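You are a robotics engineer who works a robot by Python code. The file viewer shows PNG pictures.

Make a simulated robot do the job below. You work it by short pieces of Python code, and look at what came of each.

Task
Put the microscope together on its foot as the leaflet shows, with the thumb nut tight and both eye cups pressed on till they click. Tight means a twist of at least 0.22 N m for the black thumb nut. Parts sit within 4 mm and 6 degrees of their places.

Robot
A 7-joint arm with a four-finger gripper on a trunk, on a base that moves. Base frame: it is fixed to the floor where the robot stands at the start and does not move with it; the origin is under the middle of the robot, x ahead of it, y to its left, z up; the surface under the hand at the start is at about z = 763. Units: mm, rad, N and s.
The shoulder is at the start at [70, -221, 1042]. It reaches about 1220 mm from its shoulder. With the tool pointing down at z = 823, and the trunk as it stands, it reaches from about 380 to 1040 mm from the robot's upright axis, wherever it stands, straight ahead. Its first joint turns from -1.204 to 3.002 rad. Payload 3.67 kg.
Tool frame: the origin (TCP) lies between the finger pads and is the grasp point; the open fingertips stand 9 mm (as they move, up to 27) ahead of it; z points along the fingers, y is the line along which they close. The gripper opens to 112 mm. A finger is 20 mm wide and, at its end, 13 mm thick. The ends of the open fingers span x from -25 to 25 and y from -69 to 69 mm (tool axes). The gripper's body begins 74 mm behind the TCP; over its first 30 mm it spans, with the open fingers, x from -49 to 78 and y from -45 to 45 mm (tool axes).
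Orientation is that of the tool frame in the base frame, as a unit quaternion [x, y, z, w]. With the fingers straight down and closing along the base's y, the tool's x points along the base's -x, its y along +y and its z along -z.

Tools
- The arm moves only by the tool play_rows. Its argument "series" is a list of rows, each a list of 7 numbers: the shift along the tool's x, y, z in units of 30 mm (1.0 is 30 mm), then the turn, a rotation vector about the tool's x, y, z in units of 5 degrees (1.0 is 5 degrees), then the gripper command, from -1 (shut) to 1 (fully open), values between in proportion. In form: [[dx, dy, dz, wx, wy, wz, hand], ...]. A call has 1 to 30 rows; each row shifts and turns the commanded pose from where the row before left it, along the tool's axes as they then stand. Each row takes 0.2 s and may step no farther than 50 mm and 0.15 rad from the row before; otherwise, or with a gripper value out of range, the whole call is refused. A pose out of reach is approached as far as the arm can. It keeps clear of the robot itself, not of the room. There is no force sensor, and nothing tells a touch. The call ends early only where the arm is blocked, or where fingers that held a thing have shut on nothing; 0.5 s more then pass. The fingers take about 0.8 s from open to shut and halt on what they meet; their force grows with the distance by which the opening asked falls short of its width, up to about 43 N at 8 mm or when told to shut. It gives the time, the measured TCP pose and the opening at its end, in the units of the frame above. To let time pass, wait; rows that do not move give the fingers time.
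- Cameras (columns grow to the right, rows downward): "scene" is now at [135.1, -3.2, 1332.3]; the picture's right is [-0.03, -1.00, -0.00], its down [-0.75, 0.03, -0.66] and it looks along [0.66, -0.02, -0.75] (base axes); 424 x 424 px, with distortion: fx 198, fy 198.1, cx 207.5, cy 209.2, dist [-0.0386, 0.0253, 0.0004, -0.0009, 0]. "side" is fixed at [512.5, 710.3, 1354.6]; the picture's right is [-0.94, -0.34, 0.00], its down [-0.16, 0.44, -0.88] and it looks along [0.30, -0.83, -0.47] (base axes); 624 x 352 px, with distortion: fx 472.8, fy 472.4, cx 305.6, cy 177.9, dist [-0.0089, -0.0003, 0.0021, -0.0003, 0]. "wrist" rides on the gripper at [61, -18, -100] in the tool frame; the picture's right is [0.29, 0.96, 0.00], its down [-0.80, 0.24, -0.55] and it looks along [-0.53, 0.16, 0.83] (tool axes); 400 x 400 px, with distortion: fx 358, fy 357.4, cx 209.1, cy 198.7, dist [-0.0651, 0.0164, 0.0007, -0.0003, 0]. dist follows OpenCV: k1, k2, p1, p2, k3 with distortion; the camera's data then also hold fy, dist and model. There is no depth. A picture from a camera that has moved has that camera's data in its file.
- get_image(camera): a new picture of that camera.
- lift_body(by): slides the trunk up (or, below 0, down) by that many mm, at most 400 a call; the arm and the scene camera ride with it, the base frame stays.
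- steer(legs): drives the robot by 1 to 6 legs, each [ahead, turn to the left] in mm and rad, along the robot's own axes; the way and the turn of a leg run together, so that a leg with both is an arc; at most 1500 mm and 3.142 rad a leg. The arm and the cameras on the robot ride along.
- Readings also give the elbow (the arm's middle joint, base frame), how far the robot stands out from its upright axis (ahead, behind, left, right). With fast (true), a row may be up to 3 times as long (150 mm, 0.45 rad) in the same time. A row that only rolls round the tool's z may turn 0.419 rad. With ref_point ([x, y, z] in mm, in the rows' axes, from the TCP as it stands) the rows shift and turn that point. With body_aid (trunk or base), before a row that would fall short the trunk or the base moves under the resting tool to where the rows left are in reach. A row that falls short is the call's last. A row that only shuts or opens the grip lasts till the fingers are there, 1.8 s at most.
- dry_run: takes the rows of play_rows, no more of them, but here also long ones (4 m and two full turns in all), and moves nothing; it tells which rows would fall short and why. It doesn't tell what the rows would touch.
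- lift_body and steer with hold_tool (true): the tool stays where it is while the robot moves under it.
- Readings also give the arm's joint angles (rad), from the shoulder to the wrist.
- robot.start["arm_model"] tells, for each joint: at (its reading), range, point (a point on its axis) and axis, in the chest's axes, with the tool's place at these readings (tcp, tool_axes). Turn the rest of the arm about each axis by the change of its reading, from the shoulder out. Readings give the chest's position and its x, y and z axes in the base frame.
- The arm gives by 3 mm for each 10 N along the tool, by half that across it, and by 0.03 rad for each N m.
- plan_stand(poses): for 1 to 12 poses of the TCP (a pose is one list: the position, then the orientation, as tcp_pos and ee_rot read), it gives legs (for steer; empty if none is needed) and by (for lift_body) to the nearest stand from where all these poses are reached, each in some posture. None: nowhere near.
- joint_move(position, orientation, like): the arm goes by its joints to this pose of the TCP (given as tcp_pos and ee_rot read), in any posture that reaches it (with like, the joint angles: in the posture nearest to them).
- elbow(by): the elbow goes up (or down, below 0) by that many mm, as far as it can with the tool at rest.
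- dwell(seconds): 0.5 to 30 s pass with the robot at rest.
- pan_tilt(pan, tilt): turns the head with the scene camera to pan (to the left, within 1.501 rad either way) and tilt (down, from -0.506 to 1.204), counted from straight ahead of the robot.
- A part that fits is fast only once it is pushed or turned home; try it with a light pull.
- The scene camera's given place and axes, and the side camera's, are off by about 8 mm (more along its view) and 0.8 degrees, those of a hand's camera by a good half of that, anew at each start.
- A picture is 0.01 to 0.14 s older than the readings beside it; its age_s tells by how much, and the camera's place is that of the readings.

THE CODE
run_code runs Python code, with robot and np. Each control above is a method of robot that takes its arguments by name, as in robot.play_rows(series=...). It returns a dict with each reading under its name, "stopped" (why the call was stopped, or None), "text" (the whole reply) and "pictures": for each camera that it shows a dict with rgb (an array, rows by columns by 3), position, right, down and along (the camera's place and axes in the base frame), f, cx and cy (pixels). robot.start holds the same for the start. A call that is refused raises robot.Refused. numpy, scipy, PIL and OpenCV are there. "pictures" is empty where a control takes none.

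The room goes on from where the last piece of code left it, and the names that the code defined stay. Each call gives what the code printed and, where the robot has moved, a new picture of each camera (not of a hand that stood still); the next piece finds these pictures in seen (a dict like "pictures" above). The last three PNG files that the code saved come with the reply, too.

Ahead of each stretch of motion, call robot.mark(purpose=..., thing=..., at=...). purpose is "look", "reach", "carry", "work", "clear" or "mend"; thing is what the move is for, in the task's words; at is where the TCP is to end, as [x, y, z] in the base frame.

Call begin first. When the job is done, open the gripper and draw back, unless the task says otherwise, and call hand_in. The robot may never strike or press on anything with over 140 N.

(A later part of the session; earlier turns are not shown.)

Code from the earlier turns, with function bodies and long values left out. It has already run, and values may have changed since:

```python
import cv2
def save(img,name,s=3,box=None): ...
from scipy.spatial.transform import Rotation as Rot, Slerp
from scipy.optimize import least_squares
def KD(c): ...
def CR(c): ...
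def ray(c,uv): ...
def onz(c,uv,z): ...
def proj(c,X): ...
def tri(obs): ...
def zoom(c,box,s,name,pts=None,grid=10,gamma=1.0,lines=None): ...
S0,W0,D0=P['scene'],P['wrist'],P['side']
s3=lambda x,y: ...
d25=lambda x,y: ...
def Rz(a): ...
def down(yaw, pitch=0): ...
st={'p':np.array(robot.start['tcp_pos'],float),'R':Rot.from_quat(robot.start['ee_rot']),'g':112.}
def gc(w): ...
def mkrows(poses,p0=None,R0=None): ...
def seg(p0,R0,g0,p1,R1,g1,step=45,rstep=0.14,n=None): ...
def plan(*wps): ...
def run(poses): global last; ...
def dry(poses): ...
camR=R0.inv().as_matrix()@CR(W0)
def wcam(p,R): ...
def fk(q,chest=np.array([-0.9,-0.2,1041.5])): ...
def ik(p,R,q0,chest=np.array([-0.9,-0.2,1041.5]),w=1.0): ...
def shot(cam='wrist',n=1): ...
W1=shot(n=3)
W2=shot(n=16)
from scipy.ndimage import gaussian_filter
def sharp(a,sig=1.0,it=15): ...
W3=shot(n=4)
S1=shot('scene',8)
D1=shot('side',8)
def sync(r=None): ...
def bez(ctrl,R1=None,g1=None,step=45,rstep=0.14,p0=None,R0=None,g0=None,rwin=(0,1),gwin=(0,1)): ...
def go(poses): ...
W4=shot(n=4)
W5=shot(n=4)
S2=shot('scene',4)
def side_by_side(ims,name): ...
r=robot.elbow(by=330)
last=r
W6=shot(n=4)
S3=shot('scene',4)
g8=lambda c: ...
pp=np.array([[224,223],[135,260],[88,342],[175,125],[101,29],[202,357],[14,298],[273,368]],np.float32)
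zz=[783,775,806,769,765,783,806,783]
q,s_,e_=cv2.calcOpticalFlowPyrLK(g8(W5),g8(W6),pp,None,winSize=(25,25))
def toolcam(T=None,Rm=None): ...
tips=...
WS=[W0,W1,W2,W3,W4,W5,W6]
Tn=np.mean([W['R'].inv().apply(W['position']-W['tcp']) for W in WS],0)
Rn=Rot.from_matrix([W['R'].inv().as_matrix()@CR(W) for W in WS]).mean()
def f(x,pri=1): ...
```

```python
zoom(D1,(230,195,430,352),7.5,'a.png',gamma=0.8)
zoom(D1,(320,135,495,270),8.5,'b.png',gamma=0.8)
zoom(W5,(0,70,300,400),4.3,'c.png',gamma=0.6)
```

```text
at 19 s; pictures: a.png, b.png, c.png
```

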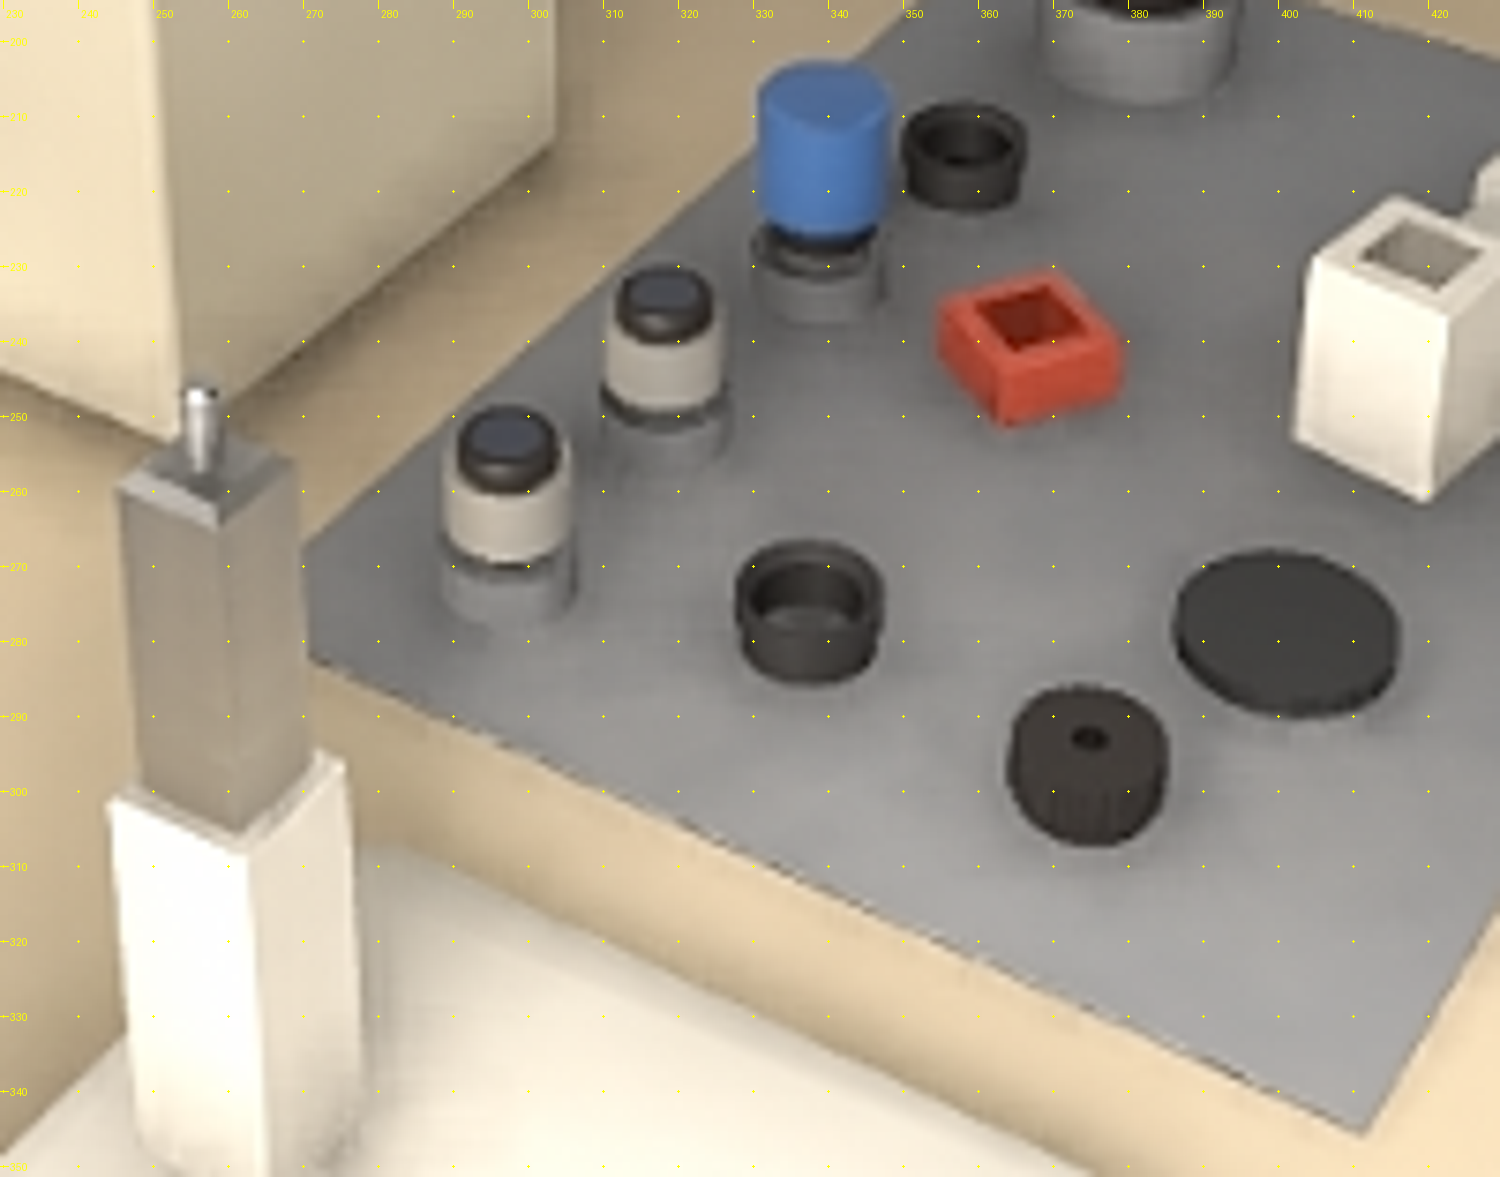

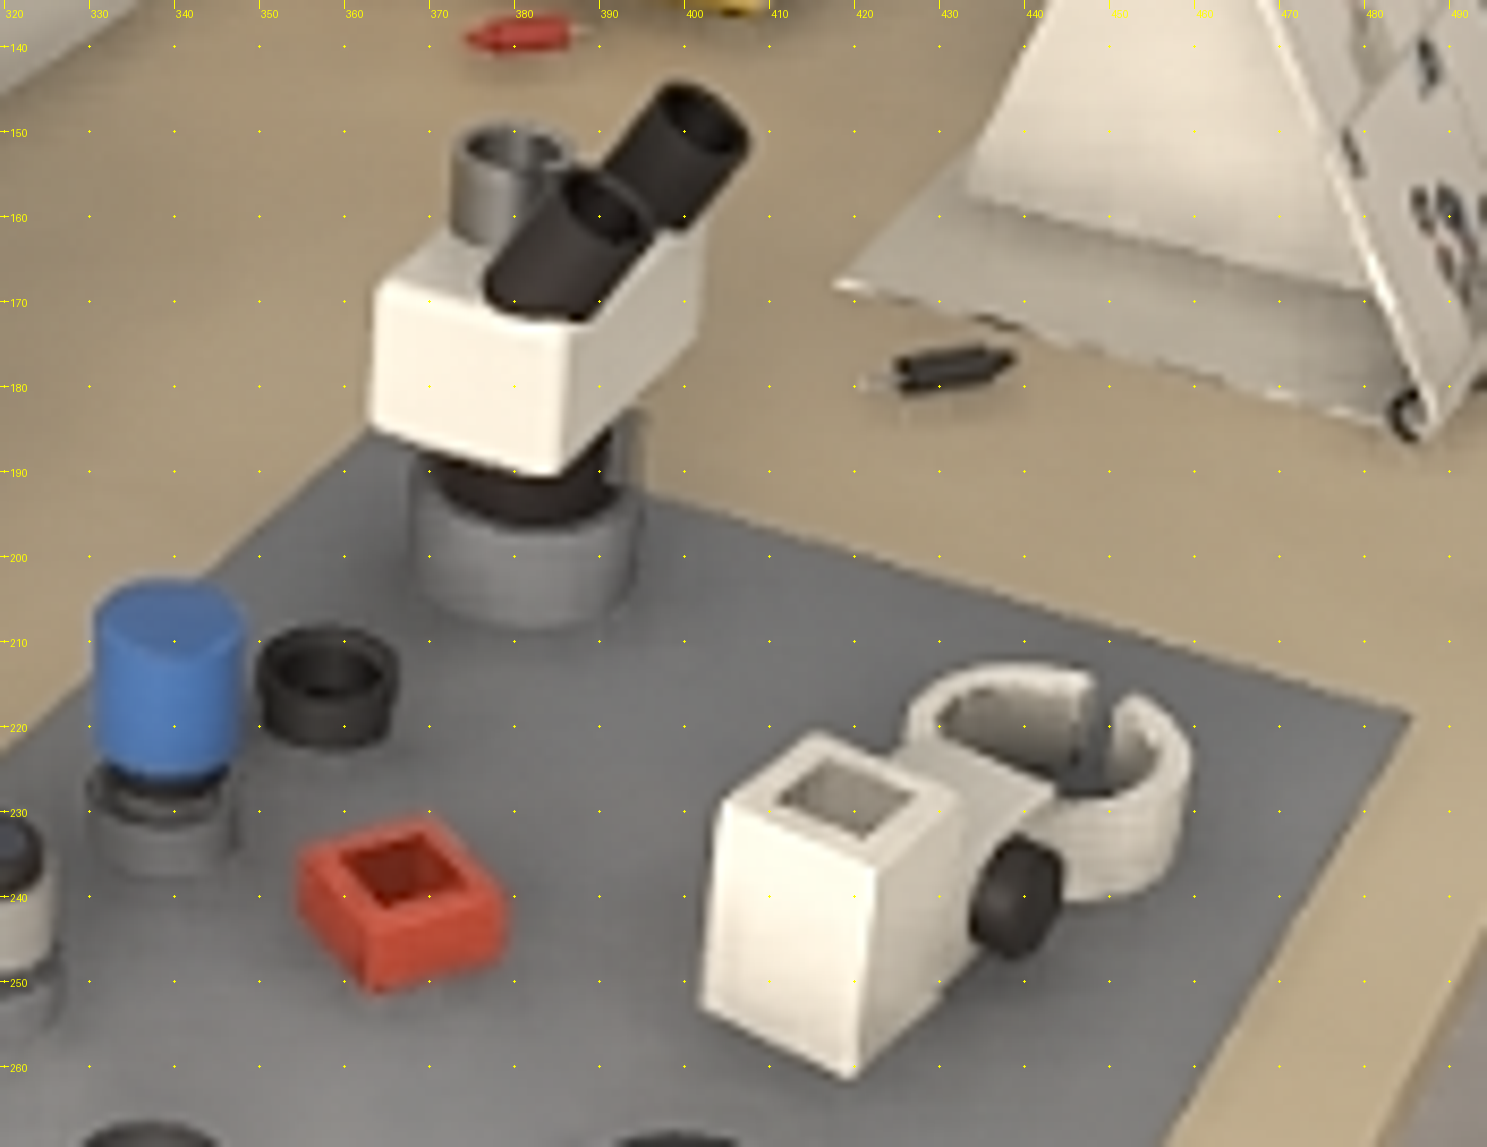

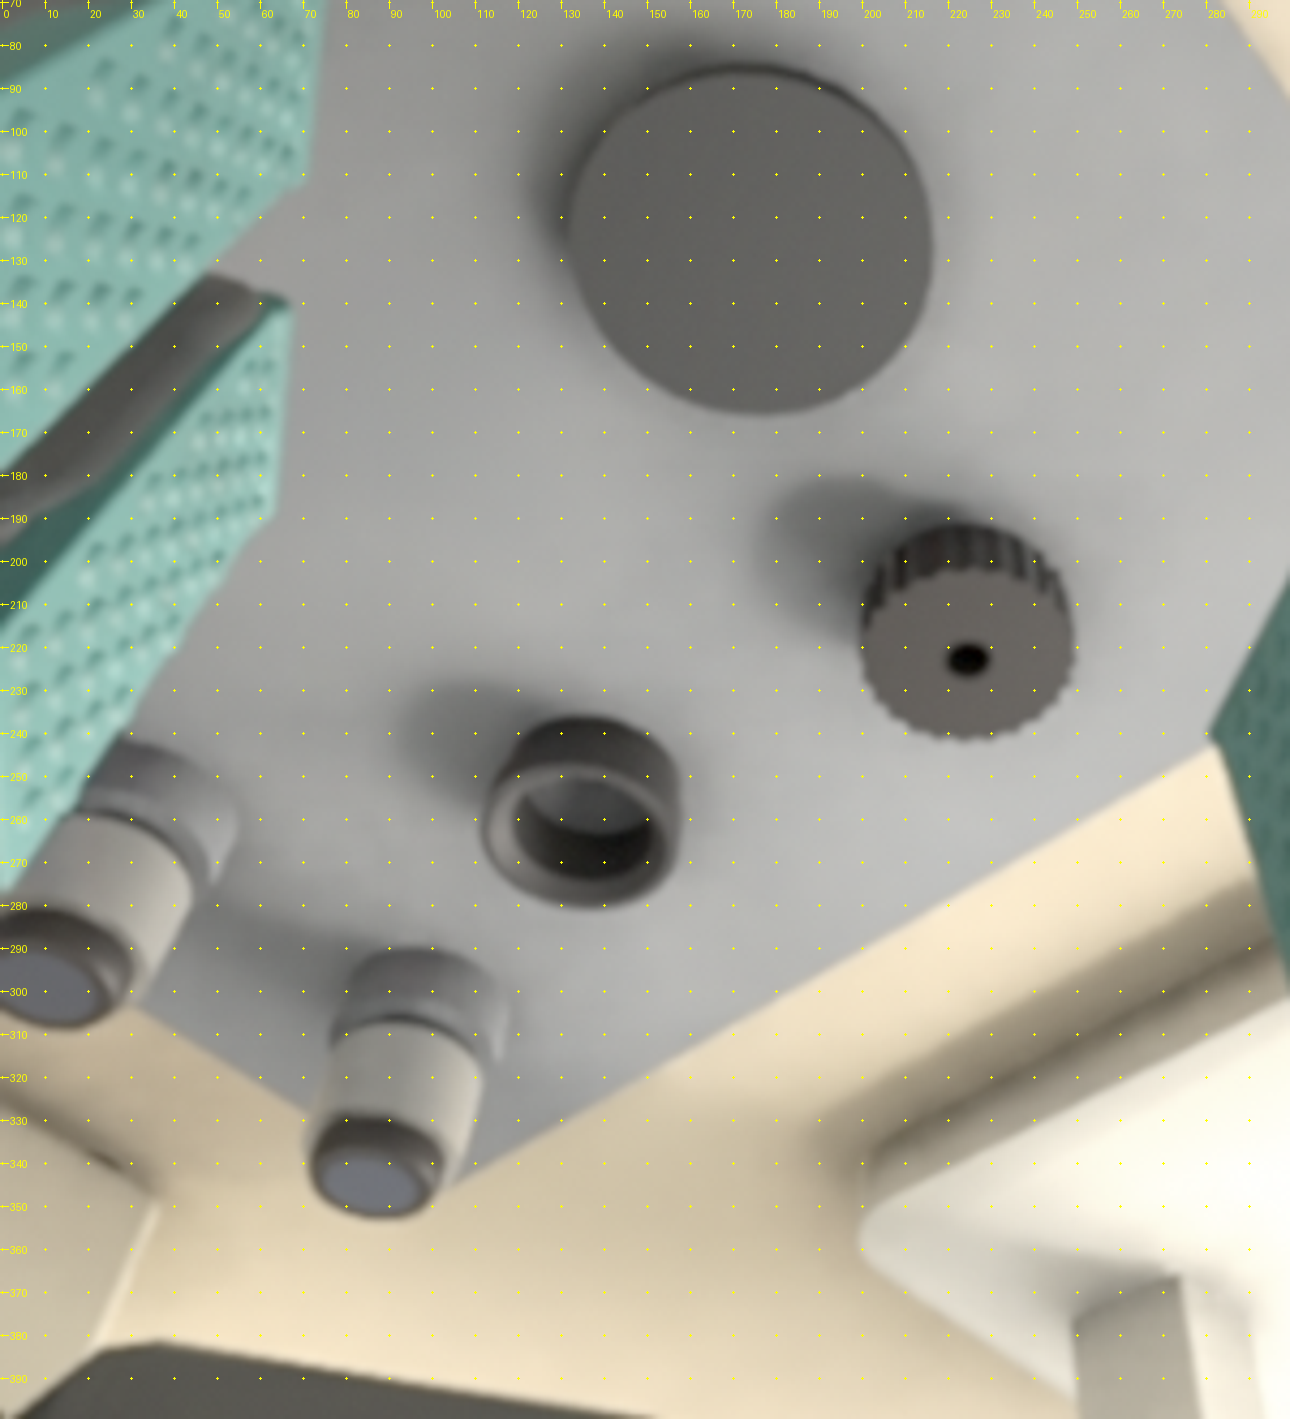

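```python
for n,c in dict(W0=W0,W1=W1,W2=W2,W3=W3,W4=W4,W5=W5,W6=W6,D1=D1,S1=S1).items(): c['name']=n
PR={}   # name -> value array
PRI={}  # name -> (mean, sigma)
def setp(n,v,sig=None):
    PR[n]=np.atleast_1d(np.array(v,float))
    if sig is not None: PRI[n]=(PR[n].copy(),np.ones_like(PR[n])*np.array(sig,float))
Tn=np.array([61.2,-18.1,-99.5])
def toolpose0(c):
    if 'tp0' not in c:
        Rc=Rot.from_matrix(CR(c))*Rn.inv()
        R=Rot.concatenate([Rc,c['R']]).mean()
        p=0.5*(c['tcp']+c['position']-R.apply(Tn)); c['tp0']=(p,R)
    return c['tp0']
def toolpose(c):
    p,R=toolpose0(c); d=PR.get('v_'+c['name'],np.zeros(6))
    return p+d[:3],Rot.from_rotvec(np.radians(d[3:]))*R
def mkcam(c,pos,M):
    o={k:c[k] for k in ('f','fy','cx','cy','dist','rgb')}; o['position']=pos; o['right'],o['down'],o['along']=M.T; o['M']=M; return o
_CR=CR
def CR(c): return c['M'] if 'M' in c else _CR(c)
def mount():
    m=PR['mount']; return Tn+m[:3],Rot.from_rotvec(np.radians(m[3:6]))*Rn
def cal(c):
    if c['cam']=='wrist':
        p,R=toolpose(c);T,Q=mount(); return mkcam(c,p+R.apply(T),(R*Q).as_matrix())
    d=PR[c['cam']]; M=_CR(c)
    return mkcam(c,c['position']+M@d[:3],M@Rot.from_rotvec(np.radians(d[3:])).as_matrix())
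def tcal(c=W0):
    T,Q=mount(); return mkcam(c,T,Q.as_matrix())
def addview(c,name):
    c['name']=name
    if c['cam']=='wrist': setp('v_'+name,np.zeros(6),[.6,.6,.6,.12,.12,.12])
    return c
setp('mount',np.zeros(6),[8,8,8,.6,.6,.6]);setp('side',np.zeros(6),[10,10,20,1,1,1]);setp('scene',np.zeros(6),[10,10,20,1,1,1])
for c in WS: addview(c,c['name'])
setp('tipz',[19.5,17.3,9],[5,5,0.4]); setp('tipg',[0,25,5],[0.5,.5,.5])
def r_tips():
    c=tcal();g0,a,b=PR['tipg'];res=[]
    for (g,uv),z in zip(tips.items(),PR['tipz']):
        res.append((proj(c,[[xx,s*(g/2+g0),z] for s in (-1,1) for xx in (a,b,-b,-a)])-np.array(uv)).ravel()/0.5)
    return np.concatenate(res)
def solve(names,funs,loss='soft_l1',quiet=False):
    sz=[len(PR[n]) for n in names]; ix=np.r_[0,np.cumsum(sz)]
    def f(x):
        for i,n in enumerate(names): PR[n]=x[ix[i]:ix[i+1]].copy()
        r=np.concatenate([F() for F in funs])
        if loss: r=r*np.sqrt(2/(np.sqrt(1+r*r)+1))
        return np.concatenate([r]+[(PR[n]-PRI[n][0])/PRI[n][1] for n in names if n in PRI])
    s=least_squares(f,np.concatenate([PR[n] for n in names]),method='lm' ,max_nfev=20000); f(s.x)
    sd=np.sqrt(np.diag(np.linalg.pinv(s.jac.T@s.jac)))
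    return {n:sd[ix[i]:ix[i+1]] for i,n in enumerate(names)}
OBS={
'riL':[(W0,(173,8.5)),(W1,(334,122.3)),(W4,(248.5,211.5)),(D1,(368.5,232.2))],
'riB':[(W0,(181.3,25.5)),(W1,(340.3,133.5)),(W4,(253.3,226.5)),(D1,(359.3,235.7))],
'riR':[(W0,(197,16.5)),(W1,(356.3,125.3)),(W4,(274.7,222)),(D1,(365.5,241.7))],
'riT':[(W1,(349.7,113.3)),(W4,(270,207)),(D1,(374.8,238))],
'roB':[(W0,(179.7,33.7)),(W1,(337.7,139.5)),(W4,(249.5,232.3))],
'roR':[(W0,(205.2,19.3)),(W1,(363.5,126.7)),(W4,(283.3,225.3))],
'blue':[(W0,(149.5,68)),(W1,(317,180.3)),(W4,(213.3,278.3)),(D1,(339.4,207)),(S1,(257.7,214.3))],
'ep2':[(W0,(208.8,96.5)),(W4,(270,294.3)),(W5,(11,299)),(D1,(318,233.2)),(S1,(236,213.2))],
'ep1':[(W0,(255.3,123)),(W5,(86,344.5)),(W4,(312,317.5)),(D1,(297,252.7)),(S1,(218.3,208.6))],
'nut':[(W0,(318,9.7)),(W5,(224.7,223)),(D1,(374.8,292.8)),(S1,(206.3,241.3))],
'ciL':[(W1,(366.3,63.3)),(W4,(296.7,164.3)),(D1,(417.2,223.3))],
'ciB':[(W1,(381.3,74.7)),(W4,(313.3,181.7)),(D1,(410.7,228.5))],
'ciT':[(W1,(383,45)),(W4,(322,147.7)),(D1,(427.3,228))],
'ciR':[(W1,(398.3,57)),(D1,(420.7,233.3))],
'coB':[(W1,(381,85)),(W4,(310.5,193.5)),(D1,(404.3,228.8))],
'cbB':[(W5,(102.3,29)),(D1,(401.7,253))],
'port':[(D1,(380,152.3)),(W1,(197.7,164.3)),(W4,(38.3,249)),(S1,(310.7,214.7))],
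'tubeL':[(D1,(390.7,159.2)),(W1,(238.7,148.7)),(W4,(95.3,245.3)),(S1,(299.7,220.3))],
'tubeR':[(D1,(402,149)),(W1,(180.3,128.3)),(S1,(321.5,225))],
'matFL':[(D1,(411.3,346)),(S1,(180.5,260.2))],
'matBL':[(W0,(258.3,155.3)),(S1,(211.5,206.7))],
'stud':[(D1,(256.3,247.3)),(S1,(165,173.3))],
'plug':[(W0,(42.3,117.5)),(W1,(203.7,205))],
'reddot':[(W1,(257,225.2)),(W4,(137.6,303.8))],
'disc':[(D1,(401.3,277.7)),(W5,(174.2,127.5)),(S1,(225,253.5))],
}
PR['mount']=np.array([-8,5.5,10.5,-.7,.7,0])
for k,o in OBS.items(): setp('p_'+k,tri([(cal(c),uv) for c,uv in o])[0])
def r_pts():
    by={}
    for k,o in OBS.items():
        for c,uv in o: by.setdefault(c['name'],(c,[],[])); by[c['name']][1].append(PR['p_'+k]); by[c['name']][2].append(uv)
    return np.concatenate([((proj(cal(c),X)-np.array(U))/0.5).ravel() for c,X,U in by.values()])
base=['mount','side','scene','v_W0','v_W1','v_W4','v_W5']+['p_'+k for k in OBS]
sd=solve(base,[r_pts]); print('no tips',PR['mount'],sd['mount'],np.std(r_pts())*.5, PR['p_matFL'],PR['p_matBL'])
sd=solve(base+['tipz','tipg'],[r_pts,r_tips]); print(np.std(r_pts())*.5,np.std(r_tips())*.5)
for n in base+['tipz','tipg']: print(n,PR[n],sd[n])
```

```text
no tips [-4.31   3.171  4.63  -0.622  0.172  0.147] [3.292 3.825 5.69  0.204 0.279 0.307] 1.7303782903180598 [537.812 144.767 763.207] [840.065  71.918 763.35 ]
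1.7269730401271297 0.3167873038284782
mount [-7.422  5.27  10.923 -0.768  0.535 -0.103] [0.403 0.35  0.684 0.134 0.156 0.072]
side [ 1.644 -1.648 -3.468 -0.34  -0.358  0.171] [6.231 5.785 4.329 0.341 0.353 0.297]
scene [ 2.634 -5.205 10.13   0.319 -0.198 -1.085] [6.531 6.446 3.241 0.488 0.484 0.264]
v_W0 [ 0.116  0.011 -0.02  -0.01  -0.039  0.012] [0.554 0.53  0.574 0.09  0.1   0.108]
v_W1 [ 0.224 -0.028 -0.14  -0.018 -0.039 -0.028] [0.514 0.523 0.546 0.091 0.091 0.095]
v_W4 [-0.582  0.066  0.191  0.015  0.026  0.045] [0.49  0.477 0.524 0.1   0.098 0.09 ]
v_W5 [ 0.227 -0.04  -0.045  0.011  0.023 -0.015] [0.54  0.537 0.552 0.116 0.111 0.11 ]
p_riL [ 668.402 -106.123  780.432] [1.274 0.908 1.63 ]
p_riB [684.877 -91.125 779.761] [1.312 0.957 1.597]
p_riR [668.604 -74.498 780.14 ] [1.279 0.972 1.608]
p_riT [651.711 -90.188 781.242] [1.319 1.003 1.639]
p_roB [694.957 -90.884 779.851] [1.395 1.002 1.758]
p_roR [668.893 -63.933 780.408] [1.315 1.025 1.723]
p_blue [ 736.217 -115.027  824.392] [1.325 0.884 1.442]
p_ep2 [755.685 -33.032 806.171] [1.417 0.938 1.399]
p_ep1 [773.79   39.425 805.986] [1.579 1.124 1.472]
p_nut [616.121  68.385 778.044] [1.163 1.171 1.742]
p_ciL [ 572.038 -113.033  821.359] [1.044 0.885 1.625]
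p_ciB [581.624 -91.06  820.585] [1.058 0.94  1.574]
p_ciT [ 550.578 -103.469  820.782] [0.985 0.926 1.661]
p_ciR [560.096 -81.352 820.131] [1.054 1.04  1.696]
p_coB [593.361 -86.066 820.45 ] [1.088 0.952 1.551]
p_cbB [549.453 -67.442 784.311] [1.043 0.81  2.571]
p_port [ 688.21  -279.272  887.883] [1.462 0.734 1.483]
p_tubeL [ 656.15  -238.595  893.014] [1.306 0.625 1.399]
p_tubeR [ 641.303 -301.877  892.898] [1.386 0.808 1.879]
p_matFL [537.172 147.827 757.751] [1.563 2.228 2.944]
p_matBL [840.026  76.427 755.852] [3.186 2.173 5.626]
p_stud [754.765 241.331 965.356] [2.61  2.564 2.419]
p_plug [ 868.757 -260.656  762.578] [2.432 1.321 2.921]
p_reddot [ 864.271 -169.773  799.16 ] [4.331 1.373 3.471]
p_disc [579.986  -2.172 766.536] [1.091 0.882 2.043]
tipz [19.493 17.23   8.96 ] [0.455 0.441 0.396]
tipg [-0.227 24.713  5.135] [0.279 0.154 0.065]
at 19 s; pictures: none, as the robot has not moved
```

```python
OBS.pop('cbB'); base=[b for b in base if b!='p_cbB']
sd=solve(base+['tipz','tipg'],[r_pts,r_tips]); print(np.std(r_pts())*.5,PR['mount'],PR['p_matFL'])
from scipy.ndimage import map_coordinates, binary_dilation
def tipz(gap): return -33+np.sqrt(3600-(gap/2-13.15)**2)
def fmask(c):
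    if c['cam']!='wrist': return None
    if 'fm' not in c:
        a=gaussian_filter(np.asarray(c['rgb'],float),(1,1,0)); m=(a[...,1]>1.25*a[...,0]+3)&(a[...,1]>0.95*a[...,2])
        c['fm']=binary_dilation(m,iterations=5)
    return c['fm']
class E:
    def __init__(s,c,fun,n=24,pol=0,sig=0.6,excl=None,minmag=1.5,tag=''):
        s.c=c;s.fun=fun;s.t0=(np.arange(n)+.5)/n;s.pol=pol;s.sig=sig;s.excl=excl;s.minmag=minmag;s.t=np.zeros(0);s.tag=tag
    def measure(s,rng=3):
        cc=cal(s.c); t=s.t0
        u=proj(cc,s.fun(t,cc)); u2=proj(cc,s.fun(t+1e-3,cc)); T=u2-u; T/=np.linalg.norm(T,axis=1)[:,None]+1e-12; N=np.c_[T[:,1],-T[:,0]]
        img=np.asarray(s.c['rgb'],float);H,Wd=img.shape[:2]; d=np.arange(-rng-1,rng+1.01,0.25); fm=fmask(s.c)
        pr=0
        for k in (-1,0,1):
            X=u[:,None,:]+d[None,:,None]*N[:,None,:]+k*T[:,None,:]
            pr=pr+np.stack([map_coordinates(img[...,j],[X[...,1],X[...,0]],order=1,mode='nearest') for j in range(3)],-1)/3
        G=gaussian_filter(pr,(0,2.4,0),order=(0,1,0),mode='nearest')*4
        mag=np.linalg.norm(G,axis=2)/1.73 if s.pol==0 else s.pol*G.mean(2)
        tt=[];uv=[];nn=[]
        for i in range(len(t)):
            x,y=u[i]
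            if not(3<x<Wd-4 and 3<y<H-4): continue
            if fm is not None and fm[int(round(y)),int(round(x))]: continue
            if s.excl and s.excl(x,y): continue
            m=mag[i]; pk=[j for j in range(4,len(d)-4) if m[j]>=m[j-1] and m[j]>m[j+1] and m[j]>s.minmag]
            if not pk: continue
            j=max(pk,key=lambda j:m[j]*np.exp(-0.5*(d[j]/rng)**2))
            off=d[j]+0.25*0.5*(m[j-1]-m[j+1])/(m[j-1]-2*m[j]+m[j+1])
            tt.append(t[i]);uv.append(u[i]+off*N[i]);nn.append(N[i])
        s.t,s.uv,s.N=np.array(tt),np.array(uv),np.array(nn)
    def res(s,cc=None):
        if len(s.t)==0: return np.zeros(0)
        cc=cc or cal(s.c); return ((proj(cc,s.fun(s.t,cc))-s.uv)*s.N).sum(1)/s.sig
def r_edges(Es):
    def F():
        cs={}; out=[]
        for e in Es:
            k=id(e.c)
            if k not in cs: cs[k]=cal(e.c)
            out.append(e.res(cs[k]))
        return np.concatenate(out)
    return F
def fit(names,Es,rngs=(4,2.5,1.5),extra=[],show=True):
    for g in rngs:
        for e in Es: e.measure(g)
        sd=solve(names,[r_edges(Es)]+extra)
    if show:
        r=r_edges(Es)(); print('n',len(r),'rms',np.std(r).round(2))
        for n in names:
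            if not n.startswith('p_'): print(' ',n,PR[n],'+-',sd[n].round(2))
def overlay(c,Es,name=None,box=None,s=None,gamma=0.7,size=700):
    cc=cal(c); L=[proj(cc,e.fun(np.linspace(0,1,40),cc)) for e in Es if e.c is c]
    pts=[p for e in Es if e.c is c and len(e.t) for p in e.uv]
    if box is None:
        A=np.concatenate(L);H,Wd=np.asarray(c['rgb']).shape[:2]; box=(max(0,int(A[:,0].min())-10),max(0,int(A[:,1].min())-10),min(Wd,int(A[:,0].max())+10),min(H,int(A[:,1].max())+10))
    s=s or size/max(box[2]-box[0],box[3]-box[1])
    return zoom(c,box,s,name,pts=pts,lines=L,gamma=gamma,grid=20)
# frames: fr() -> (origin, 3x3)
def rz(a): a=np.radians(a);return np.array([[np.cos(a),-np.sin(a),0],[np.sin(a),np.cos(a),0],[0,0,1]])
def V(x): return x() if callable(x) else x
def circ(fr,r,z,part='all',span=170):
    def fun(t,cc):
        o,M=fr(); v=M.T@(cc['position']-o); a0=np.arctan2(v[1],v[0])
        if part=='all': a=2*np.pi*t
        elif part=='near': a=a0+np.radians(span)*(t-.5)
        elif part=='far': a=a0+np.pi+np.radians(span)*(t-.5)
        else: a=np.radians(part[0]+(part[1]-part[0])*t)
        return o+np.c_[V(r)*np.cos(a),V(r)*np.sin(a),V(z)+0*a]@M.T
    return fun
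def sil(fr,r,z0,z1,sgn):
    def fun(t,cc):
        o,M=fr(); v=M.T@(cc['position']-o); a=np.arctan2(v[1],v[0])+sgn*np.arccos(min(1,V(r)/np.hypot(v[0],v[1])))
        return o+np.c_[V(r)*np.cos(a)+0*t,V(r)*np.sin(a)+0*t,V(z0)+(V(z1)-V(z0))*t]@M.T
    return fun
def line(fr,a,b,m=0.12):
    def fun(t,cc):
        o,M=fr(); A=np.array(V(a),float);B=np.array(V(b),float); return o+(A+(B-A)*(m+(1-2*m)*t)[:,None])@M.T
    return fun
G_=lambda n,i:(lambda:PR[n][i])
setp('matz',[PR['p_matFL'][2]])
onmat=lambda n:(lambda:(np.array([PR[n][0],PR[n][1],PR['matz'][0]]),np.eye(3)))
setp('disc',[580,-2,28,7]); setp('nut',[616,68.4,18,20])
Ed=[];En=[]
for c in (W5,W6,D1):
    Ed+=[E(c,circ(onmat('disc'),G_('disc',2),G_('disc',3),'far',170)),E(c,circ(onmat('disc'),G_('disc',2),0,'near',130))]
    En+=[E(c,circ(onmat('nut'),G_('nut',2),G_('nut',3),'far',170)),E(c,circ(onmat('nut'),G_('nut',2),0,'near',130))]
setp('mat',[537,147.8,-13.5,312,440])
fm_=lambda:(np.array([PR['mat'][0],PR['mat'][1],PR['matz'][0]]),rz(PR['mat'][2]))
mL=lambda a,b:line(fm_,(a,0,0),(b,0,0),0); mF=lambda a,b:line(fm_,(0,-a,0),(0,-b,0),0)
mB=lambda a,b:line(fm_,lambda:(PR['mat'][3],-a,0),lambda:(PR['mat'][3],-b,0),0); mR=lambda a,b:line(fm_,lambda:(a,-PR['mat'][4],0),lambda:(b,-PR['mat'][4],0),0)
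Em=[E(D1,mL(5,280)),E(D1,mF(5,430)),E(D1,mR(5,200)),E(W0,mL(140,305)),E(W0,mB(5,330)),E(W5,mL(160,270)),E(W5,mF(30,130)),E(W1,mR(130,300)),E(W4,mR(20,130)),E(W4,mF(250,350))]
fit(['matz','mat','disc','nut','v_W6'],Ed+En+Em,(6,3))
fit(['matz','mat','disc','nut','v_W6','tipz','tipg']+base,Ed+En+Em,(2,),[r_pts,r_tips])
side_by_side([overlay(c,Ed+En) for c in (W5,D1)],'a.png')
side_by_side([overlay(c,Em,box=(0,0,400,400),size=500) for c in (W1,W4,W5)],'b.png')
```

```text
0.23549575901671804 [-7.381  5.316 10.971 -0.753  0.506 -0.093] [537.527 147.667 757.557]
n 488 rms 0.79
  matz [758.775] +- [0.16]
  mat [536.887 148.932 -13.56  311.263 441.316] +- [0.16 0.17 0.04 0.21 0.2 ]
  disc [580.465  -1.447  27.588   9.238] +- [0.13 0.1  0.11 0.43]
  nut [616.601  68.445  16.909  20.448] +- [0.15 0.12 0.14 0.4 ]
  v_W6 [ 0.011  0.028  0.146  0.036 -0.019  0.   ] +- [0.29 0.3  0.38 0.1  0.11 0.1 ]
n 487 rms 0.61
  matz [758.646] +- [1.32]
  mat [538.061 151.218 -13.579 312.064 442.74 ] +- [0.69 1.06 0.1  1.01 1.18]
  disc [581.717  -0.768  27.941   8.084] +- [0.67 0.62 0.19 0.5 ]
  nut [617.903  69.678  17.267  19.646] +- [0.76 0.82 0.16 0.43]
  v_W6 [ 0.334  0.055  0.17   0.021 -0.041  0.034] +- [0.42 0.44 0.46 0.11 0.11 0.1 ]
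  tipz [19.397 17.126  8.935] +- [0.45 0.44 0.4 ]
  tipg [-0.244 24.735  5.144] +- [0.28 0.16 0.07]
  mount [-6.943  4.887 11.214 -0.92   0.246 -0.17 ] +- [0.37 0.31 0.67 0.12 0.12 0.07]
  side [ 1.463  3.228 -5.833 -0.02  -0.424  0.443] +- [2.64 2.31 3.24 0.13 0.15 0.13]
  scene [ 2.128 -3.556  8.977  0.516 -0.246 -1.172] +- [6.42 6.34 3.06 0.48 0.48 0.24]
  v_W0 [-0.012  0.061  0.176  0.014 -0.001  0.013] +- [0.54 0.52 0.56 0.08 0.1  0.09]
  v_W1 [-0.06   0.014 -0.215  0.011  0.032 -0.104] +- [0.5  0.52 0.52 0.09 0.09 0.09]
  v_W4 [-0.498  0.201  0.117  0.002  0.054 -0.   ] +- [0.44 0.46 0.43 0.09 0.09 0.09]
  v_W5 [ 0.23  -0.332 -0.245  0.058 -0.131  0.117] +- [0.42 0.44 0.44 0.1  0.1  0.09]
at 19 s; pictures: a.png, b.png
```

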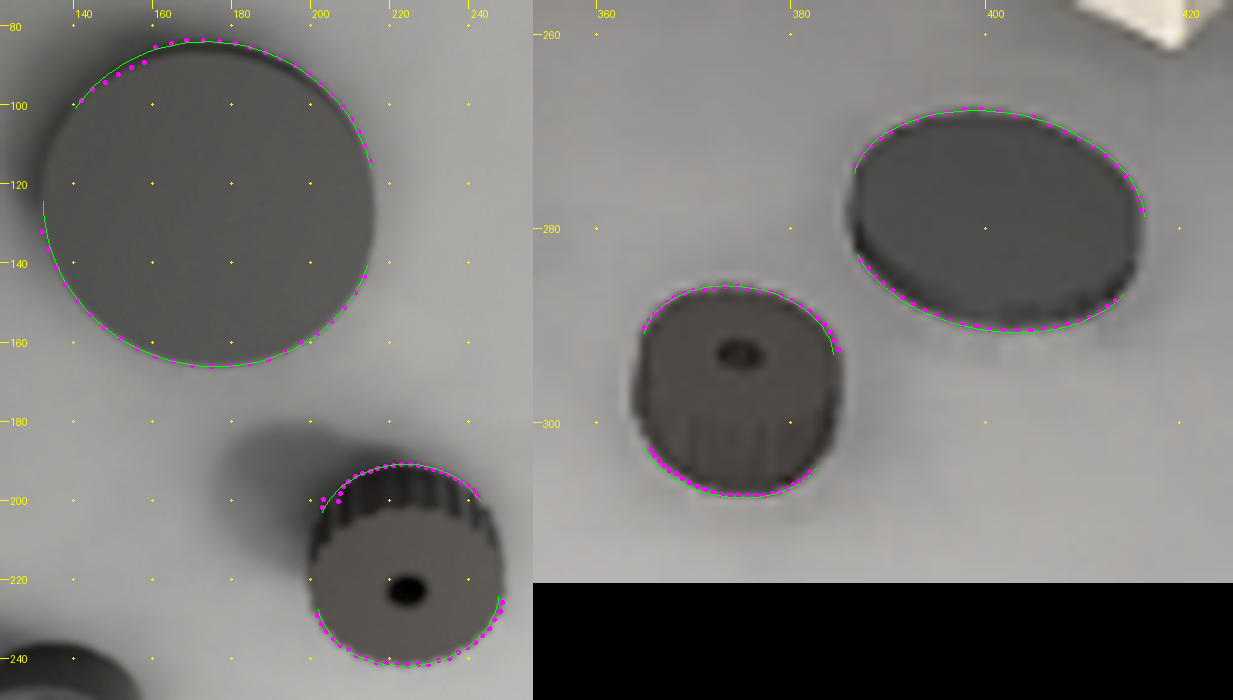

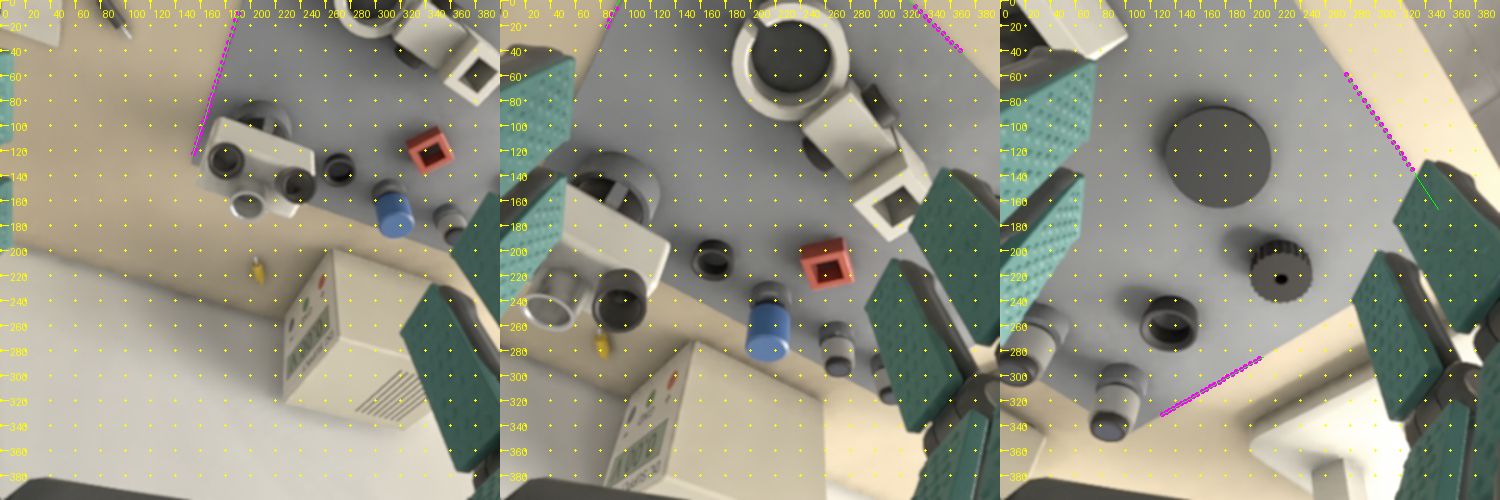

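```python
st['p'],st['R']=toolpose0(W6)
robot.mark(purpose="reach", thing="black stage plate", at=[581.7,-0.8,787])
ps=bez([(581.7,-0.8,860),(581.7,-0.8,806)],down(20),70,step=30)
go(ps); print(last['elbow'])
W7=addview(shot(n=4),'W7'); print(toolpose0(W7)[0]-st['p'])
c=W7
E7=[E(c,circ(onmat('disc'),G_('disc',2),G_('disc',3),'far',170)),E(c,circ(onmat('disc'),G_('disc',2),0,'near',130)),E(c,circ(onmat('nut'),G_('nut',2),G_('nut',3),'far',170)),E(c,circ(onmat('nut'),G_('nut',2),0,'near',130))]
overlay(W7,E7,'a.png',box=(0,0,400,400),size=1200)
```

```text
t 19.9 tcp [583.5, -4.8, 801.9] err [ 1.8 -4.  -4.1] rot err [-0.04   0.226  0.036] gap 70.4 stopped None
joints [2.257, 0.298, 0.756, 2.108, -1.145, -0.82, 1.009] chest [0.5, -0.0, 1043.0]
[480.0, -352.5, 1340.8]
[ 1.388 -3.576 -4.731]
at 20 s; pictures: scene, wrist, side, a.png
```

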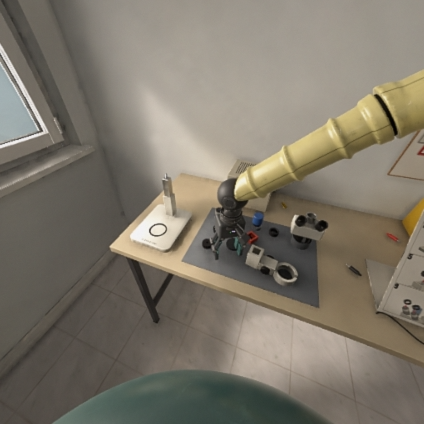

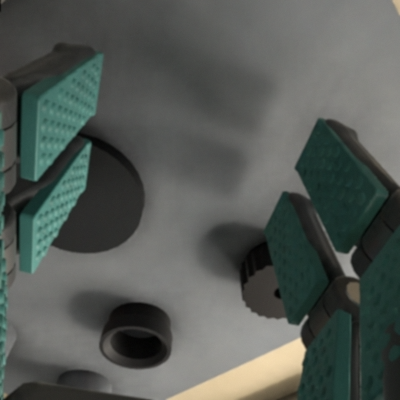

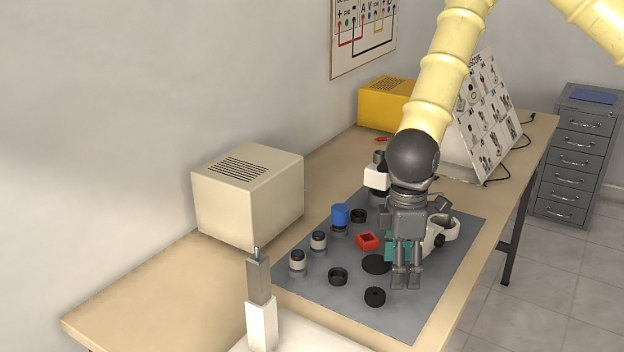

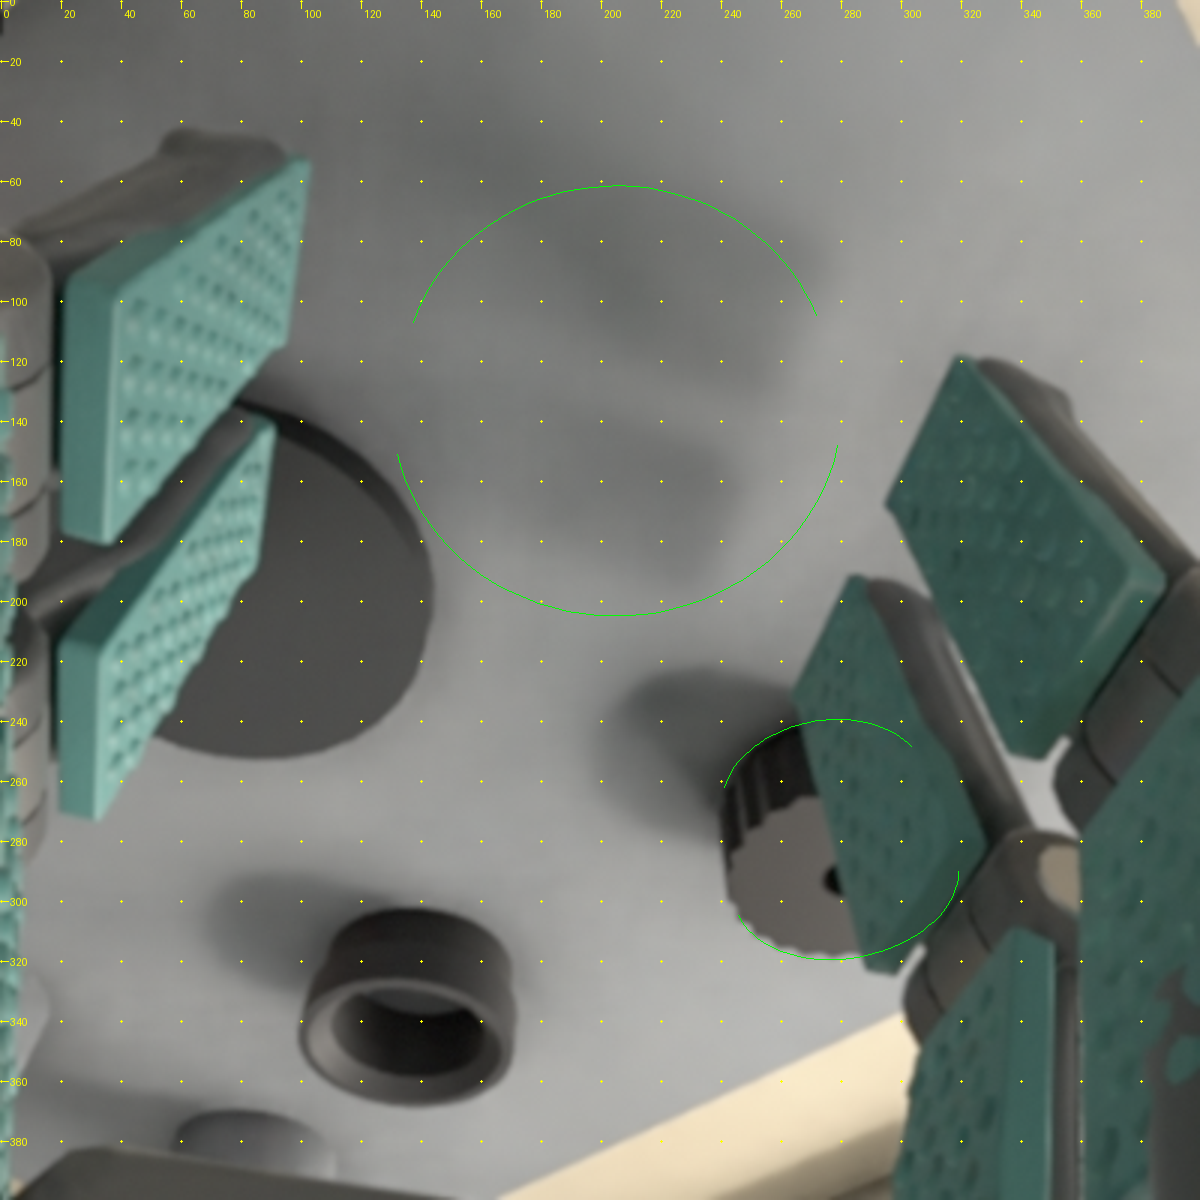

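```python
print(last['text'])
W7b=shot(n=4); D4=addview(shot('side',4),'D4'); S4=addview(shot('scene',4),'S4')
print(np.abs(W7b['rgb']-W7['rgb']).max(), onz(cal(W7),(75,203),766.7))
PR['disc'][:2]=onz(cal(W7),(72,203),766.7)[:2]
setp('disc',PR['disc'],[50,50,0.2,0.4])
fit(['v_W7'],E7[2:],(3,2))
Ed=[E(W7,circ(onmat('disc'),G_('disc',2),G_('disc',3),(0,110))),E(W7,circ(onmat('disc'),G_('disc',2),0,(130,180))),E(D4,circ(onmat('disc'),G_('disc',2),G_('disc',3),(-90,0))),E(D4,circ(onmat('disc'),G_('disc',2),0,(20,130)))]
fit(['disc'],Ed,(8,4,2))
side_by_side([overlay(W7,Ed,size=500),overlay(D4,Ed,box=(280,190,470,320),size=900)],'a.png')
zoom(S4,(110,150,340,300),6,'b.png')
```

```text
t: 19.9
tcp_pos: [583.5, -4.8, 801.9]
ee_rot: [-0.174, 0.985, 0.0, -0.002]
finger_gap: 70.4
joint angles: [2.257, 0.298, 0.756, 2.108, -1.145, -0.82, 1.009]
elbow: [480.0, -352.5, 1340.8]
joints allow a turn about the tool's z of: [2.967, -4.014]
trunk travel left (down, up): [-490.0, 350.0]
robot x, y, heading: [2.8, -0.3, -0.001]
stands out: [639.0, 280.0, 300.0, 438.0]
chest position: [0.5, -0.0, 1043.0]
chest axes: [[1.0, -0.0001, -0.0001], [0.0001, 1.0, 0.0001], [0.0001, -0.0001, 1.0]]
head pan, tilt: [0.119, 0.721]
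8.25 [635.436 -28.37  766.7  ]
n 20 rms 0.92
  v_W7 [ 0.342 -0.527  0.397  0.015 -0.036 -0.031] +- [0.37 0.31 0.41 0.12 0.12 0.12]
n 95 rms 0.31
  disc [636.153 -29.354  28.1     8.011] +- [0.13 0.13 0.14 0.23]
at 20 s; pictures: a.png, b.png
```

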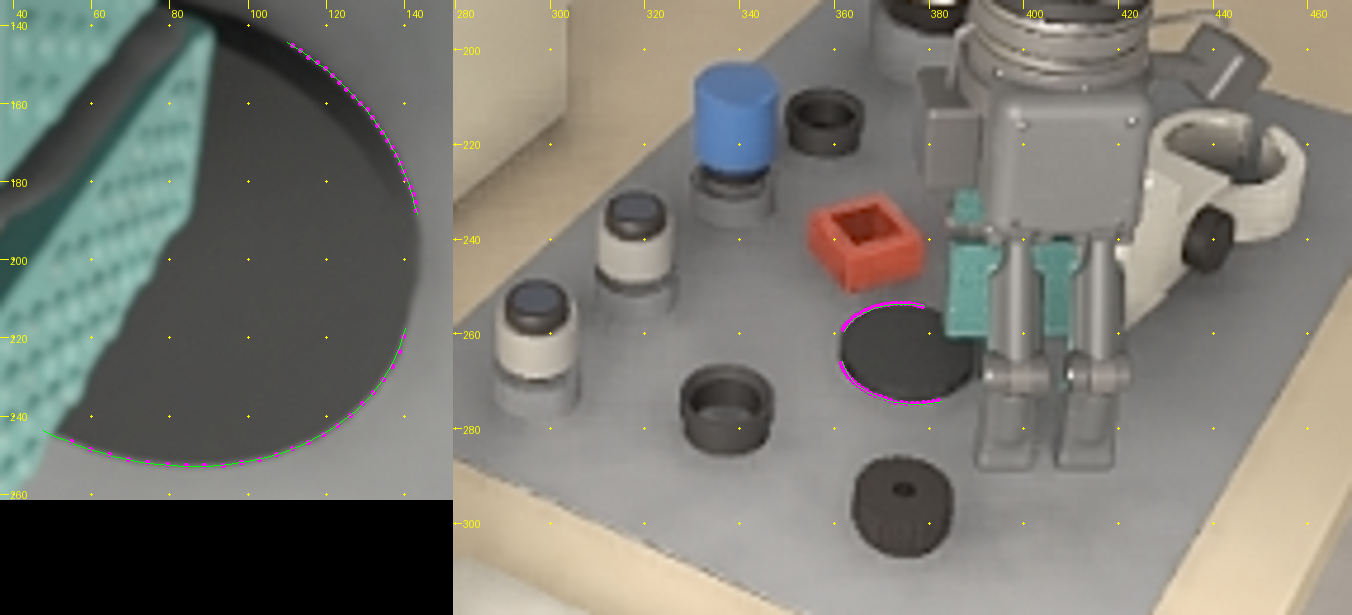

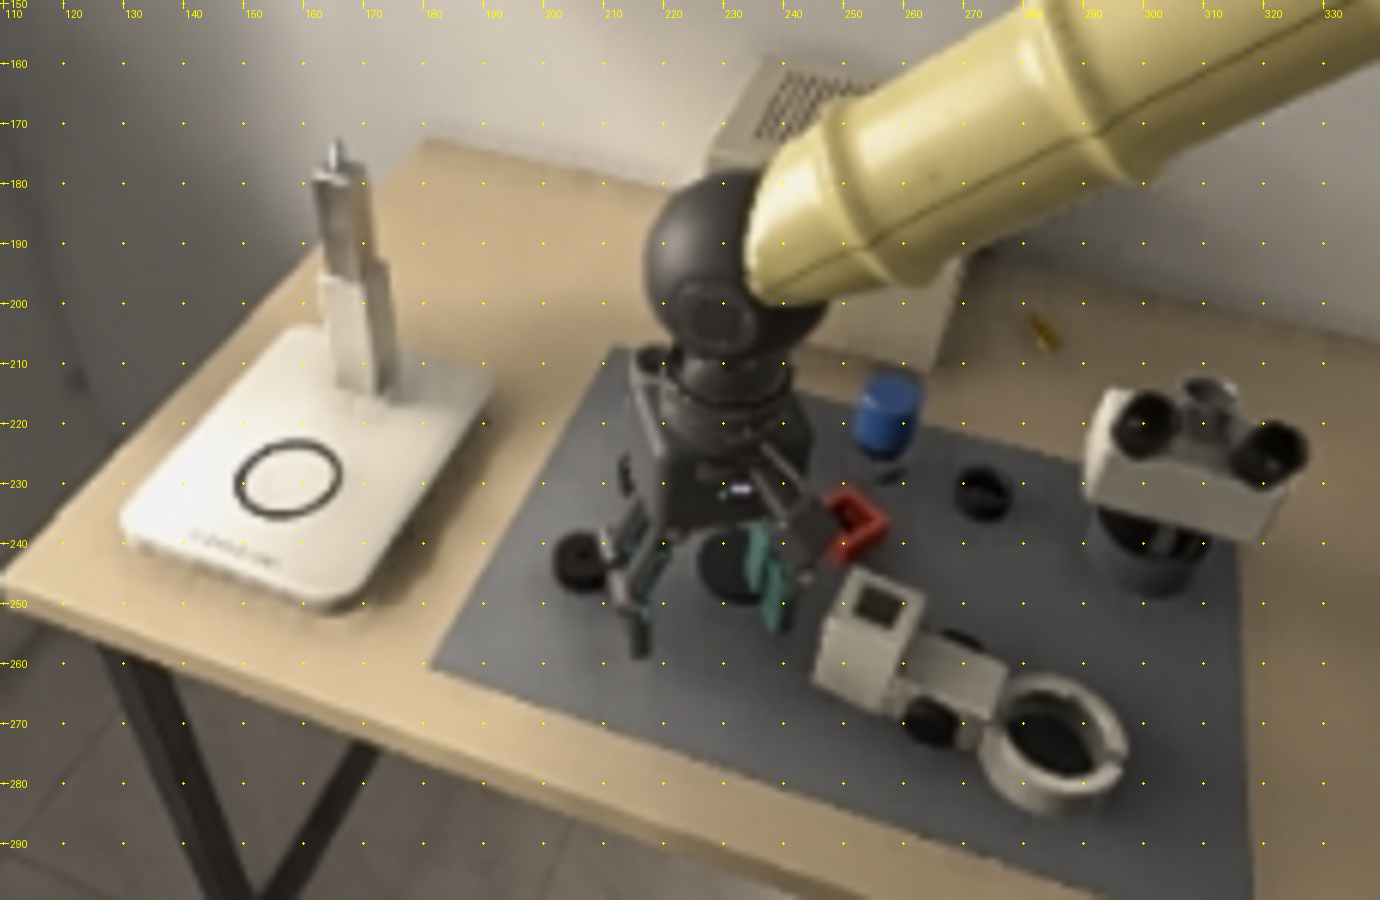

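```python
from scipy.special import comb
def bez(ctrl,R1=None,g1=None,step=45,rstep=0.14,p0=None,R0=None,g0=None,rwin=(0,1),gwin=(0,1),ein=2,eout=3):
    p0=st['p'] if p0 is None else p0; R0=st['R'] if R0 is None else R0; g0=st['g'] if g0 is None else g0
    R1=R0 if R1 is None else R1; g1=g0 if g1 is None else g1
    C=np.array([p0,*ctrl],float); T=np.linspace(0,1,400)
    n=len(C)-1; X=sum(comb(n,i)*((1-T)**(n-i)*T**i)[:,None]*C[i] for i in range(n+1))
    s=np.r_[0,np.cumsum(np.linalg.norm(np.diff(X,axis=0),axis=1))]
    rv=(R0.inv()*R1).as_rotvec()
    need=max(s[-1]/step,np.linalg.norm(rv)/rstep/(rwin[1]-rwin[0]),1e-6)
    N=1
    while True:
        i=np.arange(N); w=np.minimum(1,np.minimum((i+1)/(ein+1),((N-i)/(eout+1))**1.5))
        if w.sum()>=need: break
        N+=1
    out=[]
    for t in np.cumsum(w)/w.sum():
        p=np.array([np.interp(t*s[-1],s,X[:,k]) for k in range(3)])
        a=np.clip((t-rwin[0])/(rwin[1]-rwin[0]),0,1); b=np.clip((t-gwin[0])/(gwin[1]-gwin[0]),0,1)
        out.append((p,R0*Rot.from_rotvec(rv*a),g0+(g1-g0)*b))
    return out
st['p']=st['p']+0.7*np.array([1.4,-3.6,-4.7])
robot.mark(purpose="reach", thing="black stage plate", at=[636.2,-29.4,787])
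ps=bez([(600,-10,825),(636,-29,830),(636.2,-29.4,803)],down(-35),70,step=25,rwin=(0,0.9))
print(len(ps)); go(ps); print(last['elbow'])
W8=addview(shot(n=4),'W8'); print(toolpose0(W8)[0]-st['p'])
c=W8
E8=[E(c,circ(onmat('disc'),G_('disc',2),G_('disc',3),'far',170)),E(c,circ(onmat('disc'),G_('disc',2),0,'near',130))]
overlay(W8,E8,'a.png',box=(0,0,400,400),size=1200)
```

```text
11
t 22.5 tcp [637.9, -31.5, 803.9] err [ 1.7 -2.1  0.9] rot err [0.178 0.184 0.087] gap 70.4 stopped None
joints [2.325, 0.227, 0.602, 2.009, -0.942, -0.726, 1.717] chest [0.7, -0.2, 1043.5]
[466.7, -318.5, 1369.9]
[ 0.644 -1.78   0.569]
at 23 s; pictures: scene, wrist, side, a.png
```

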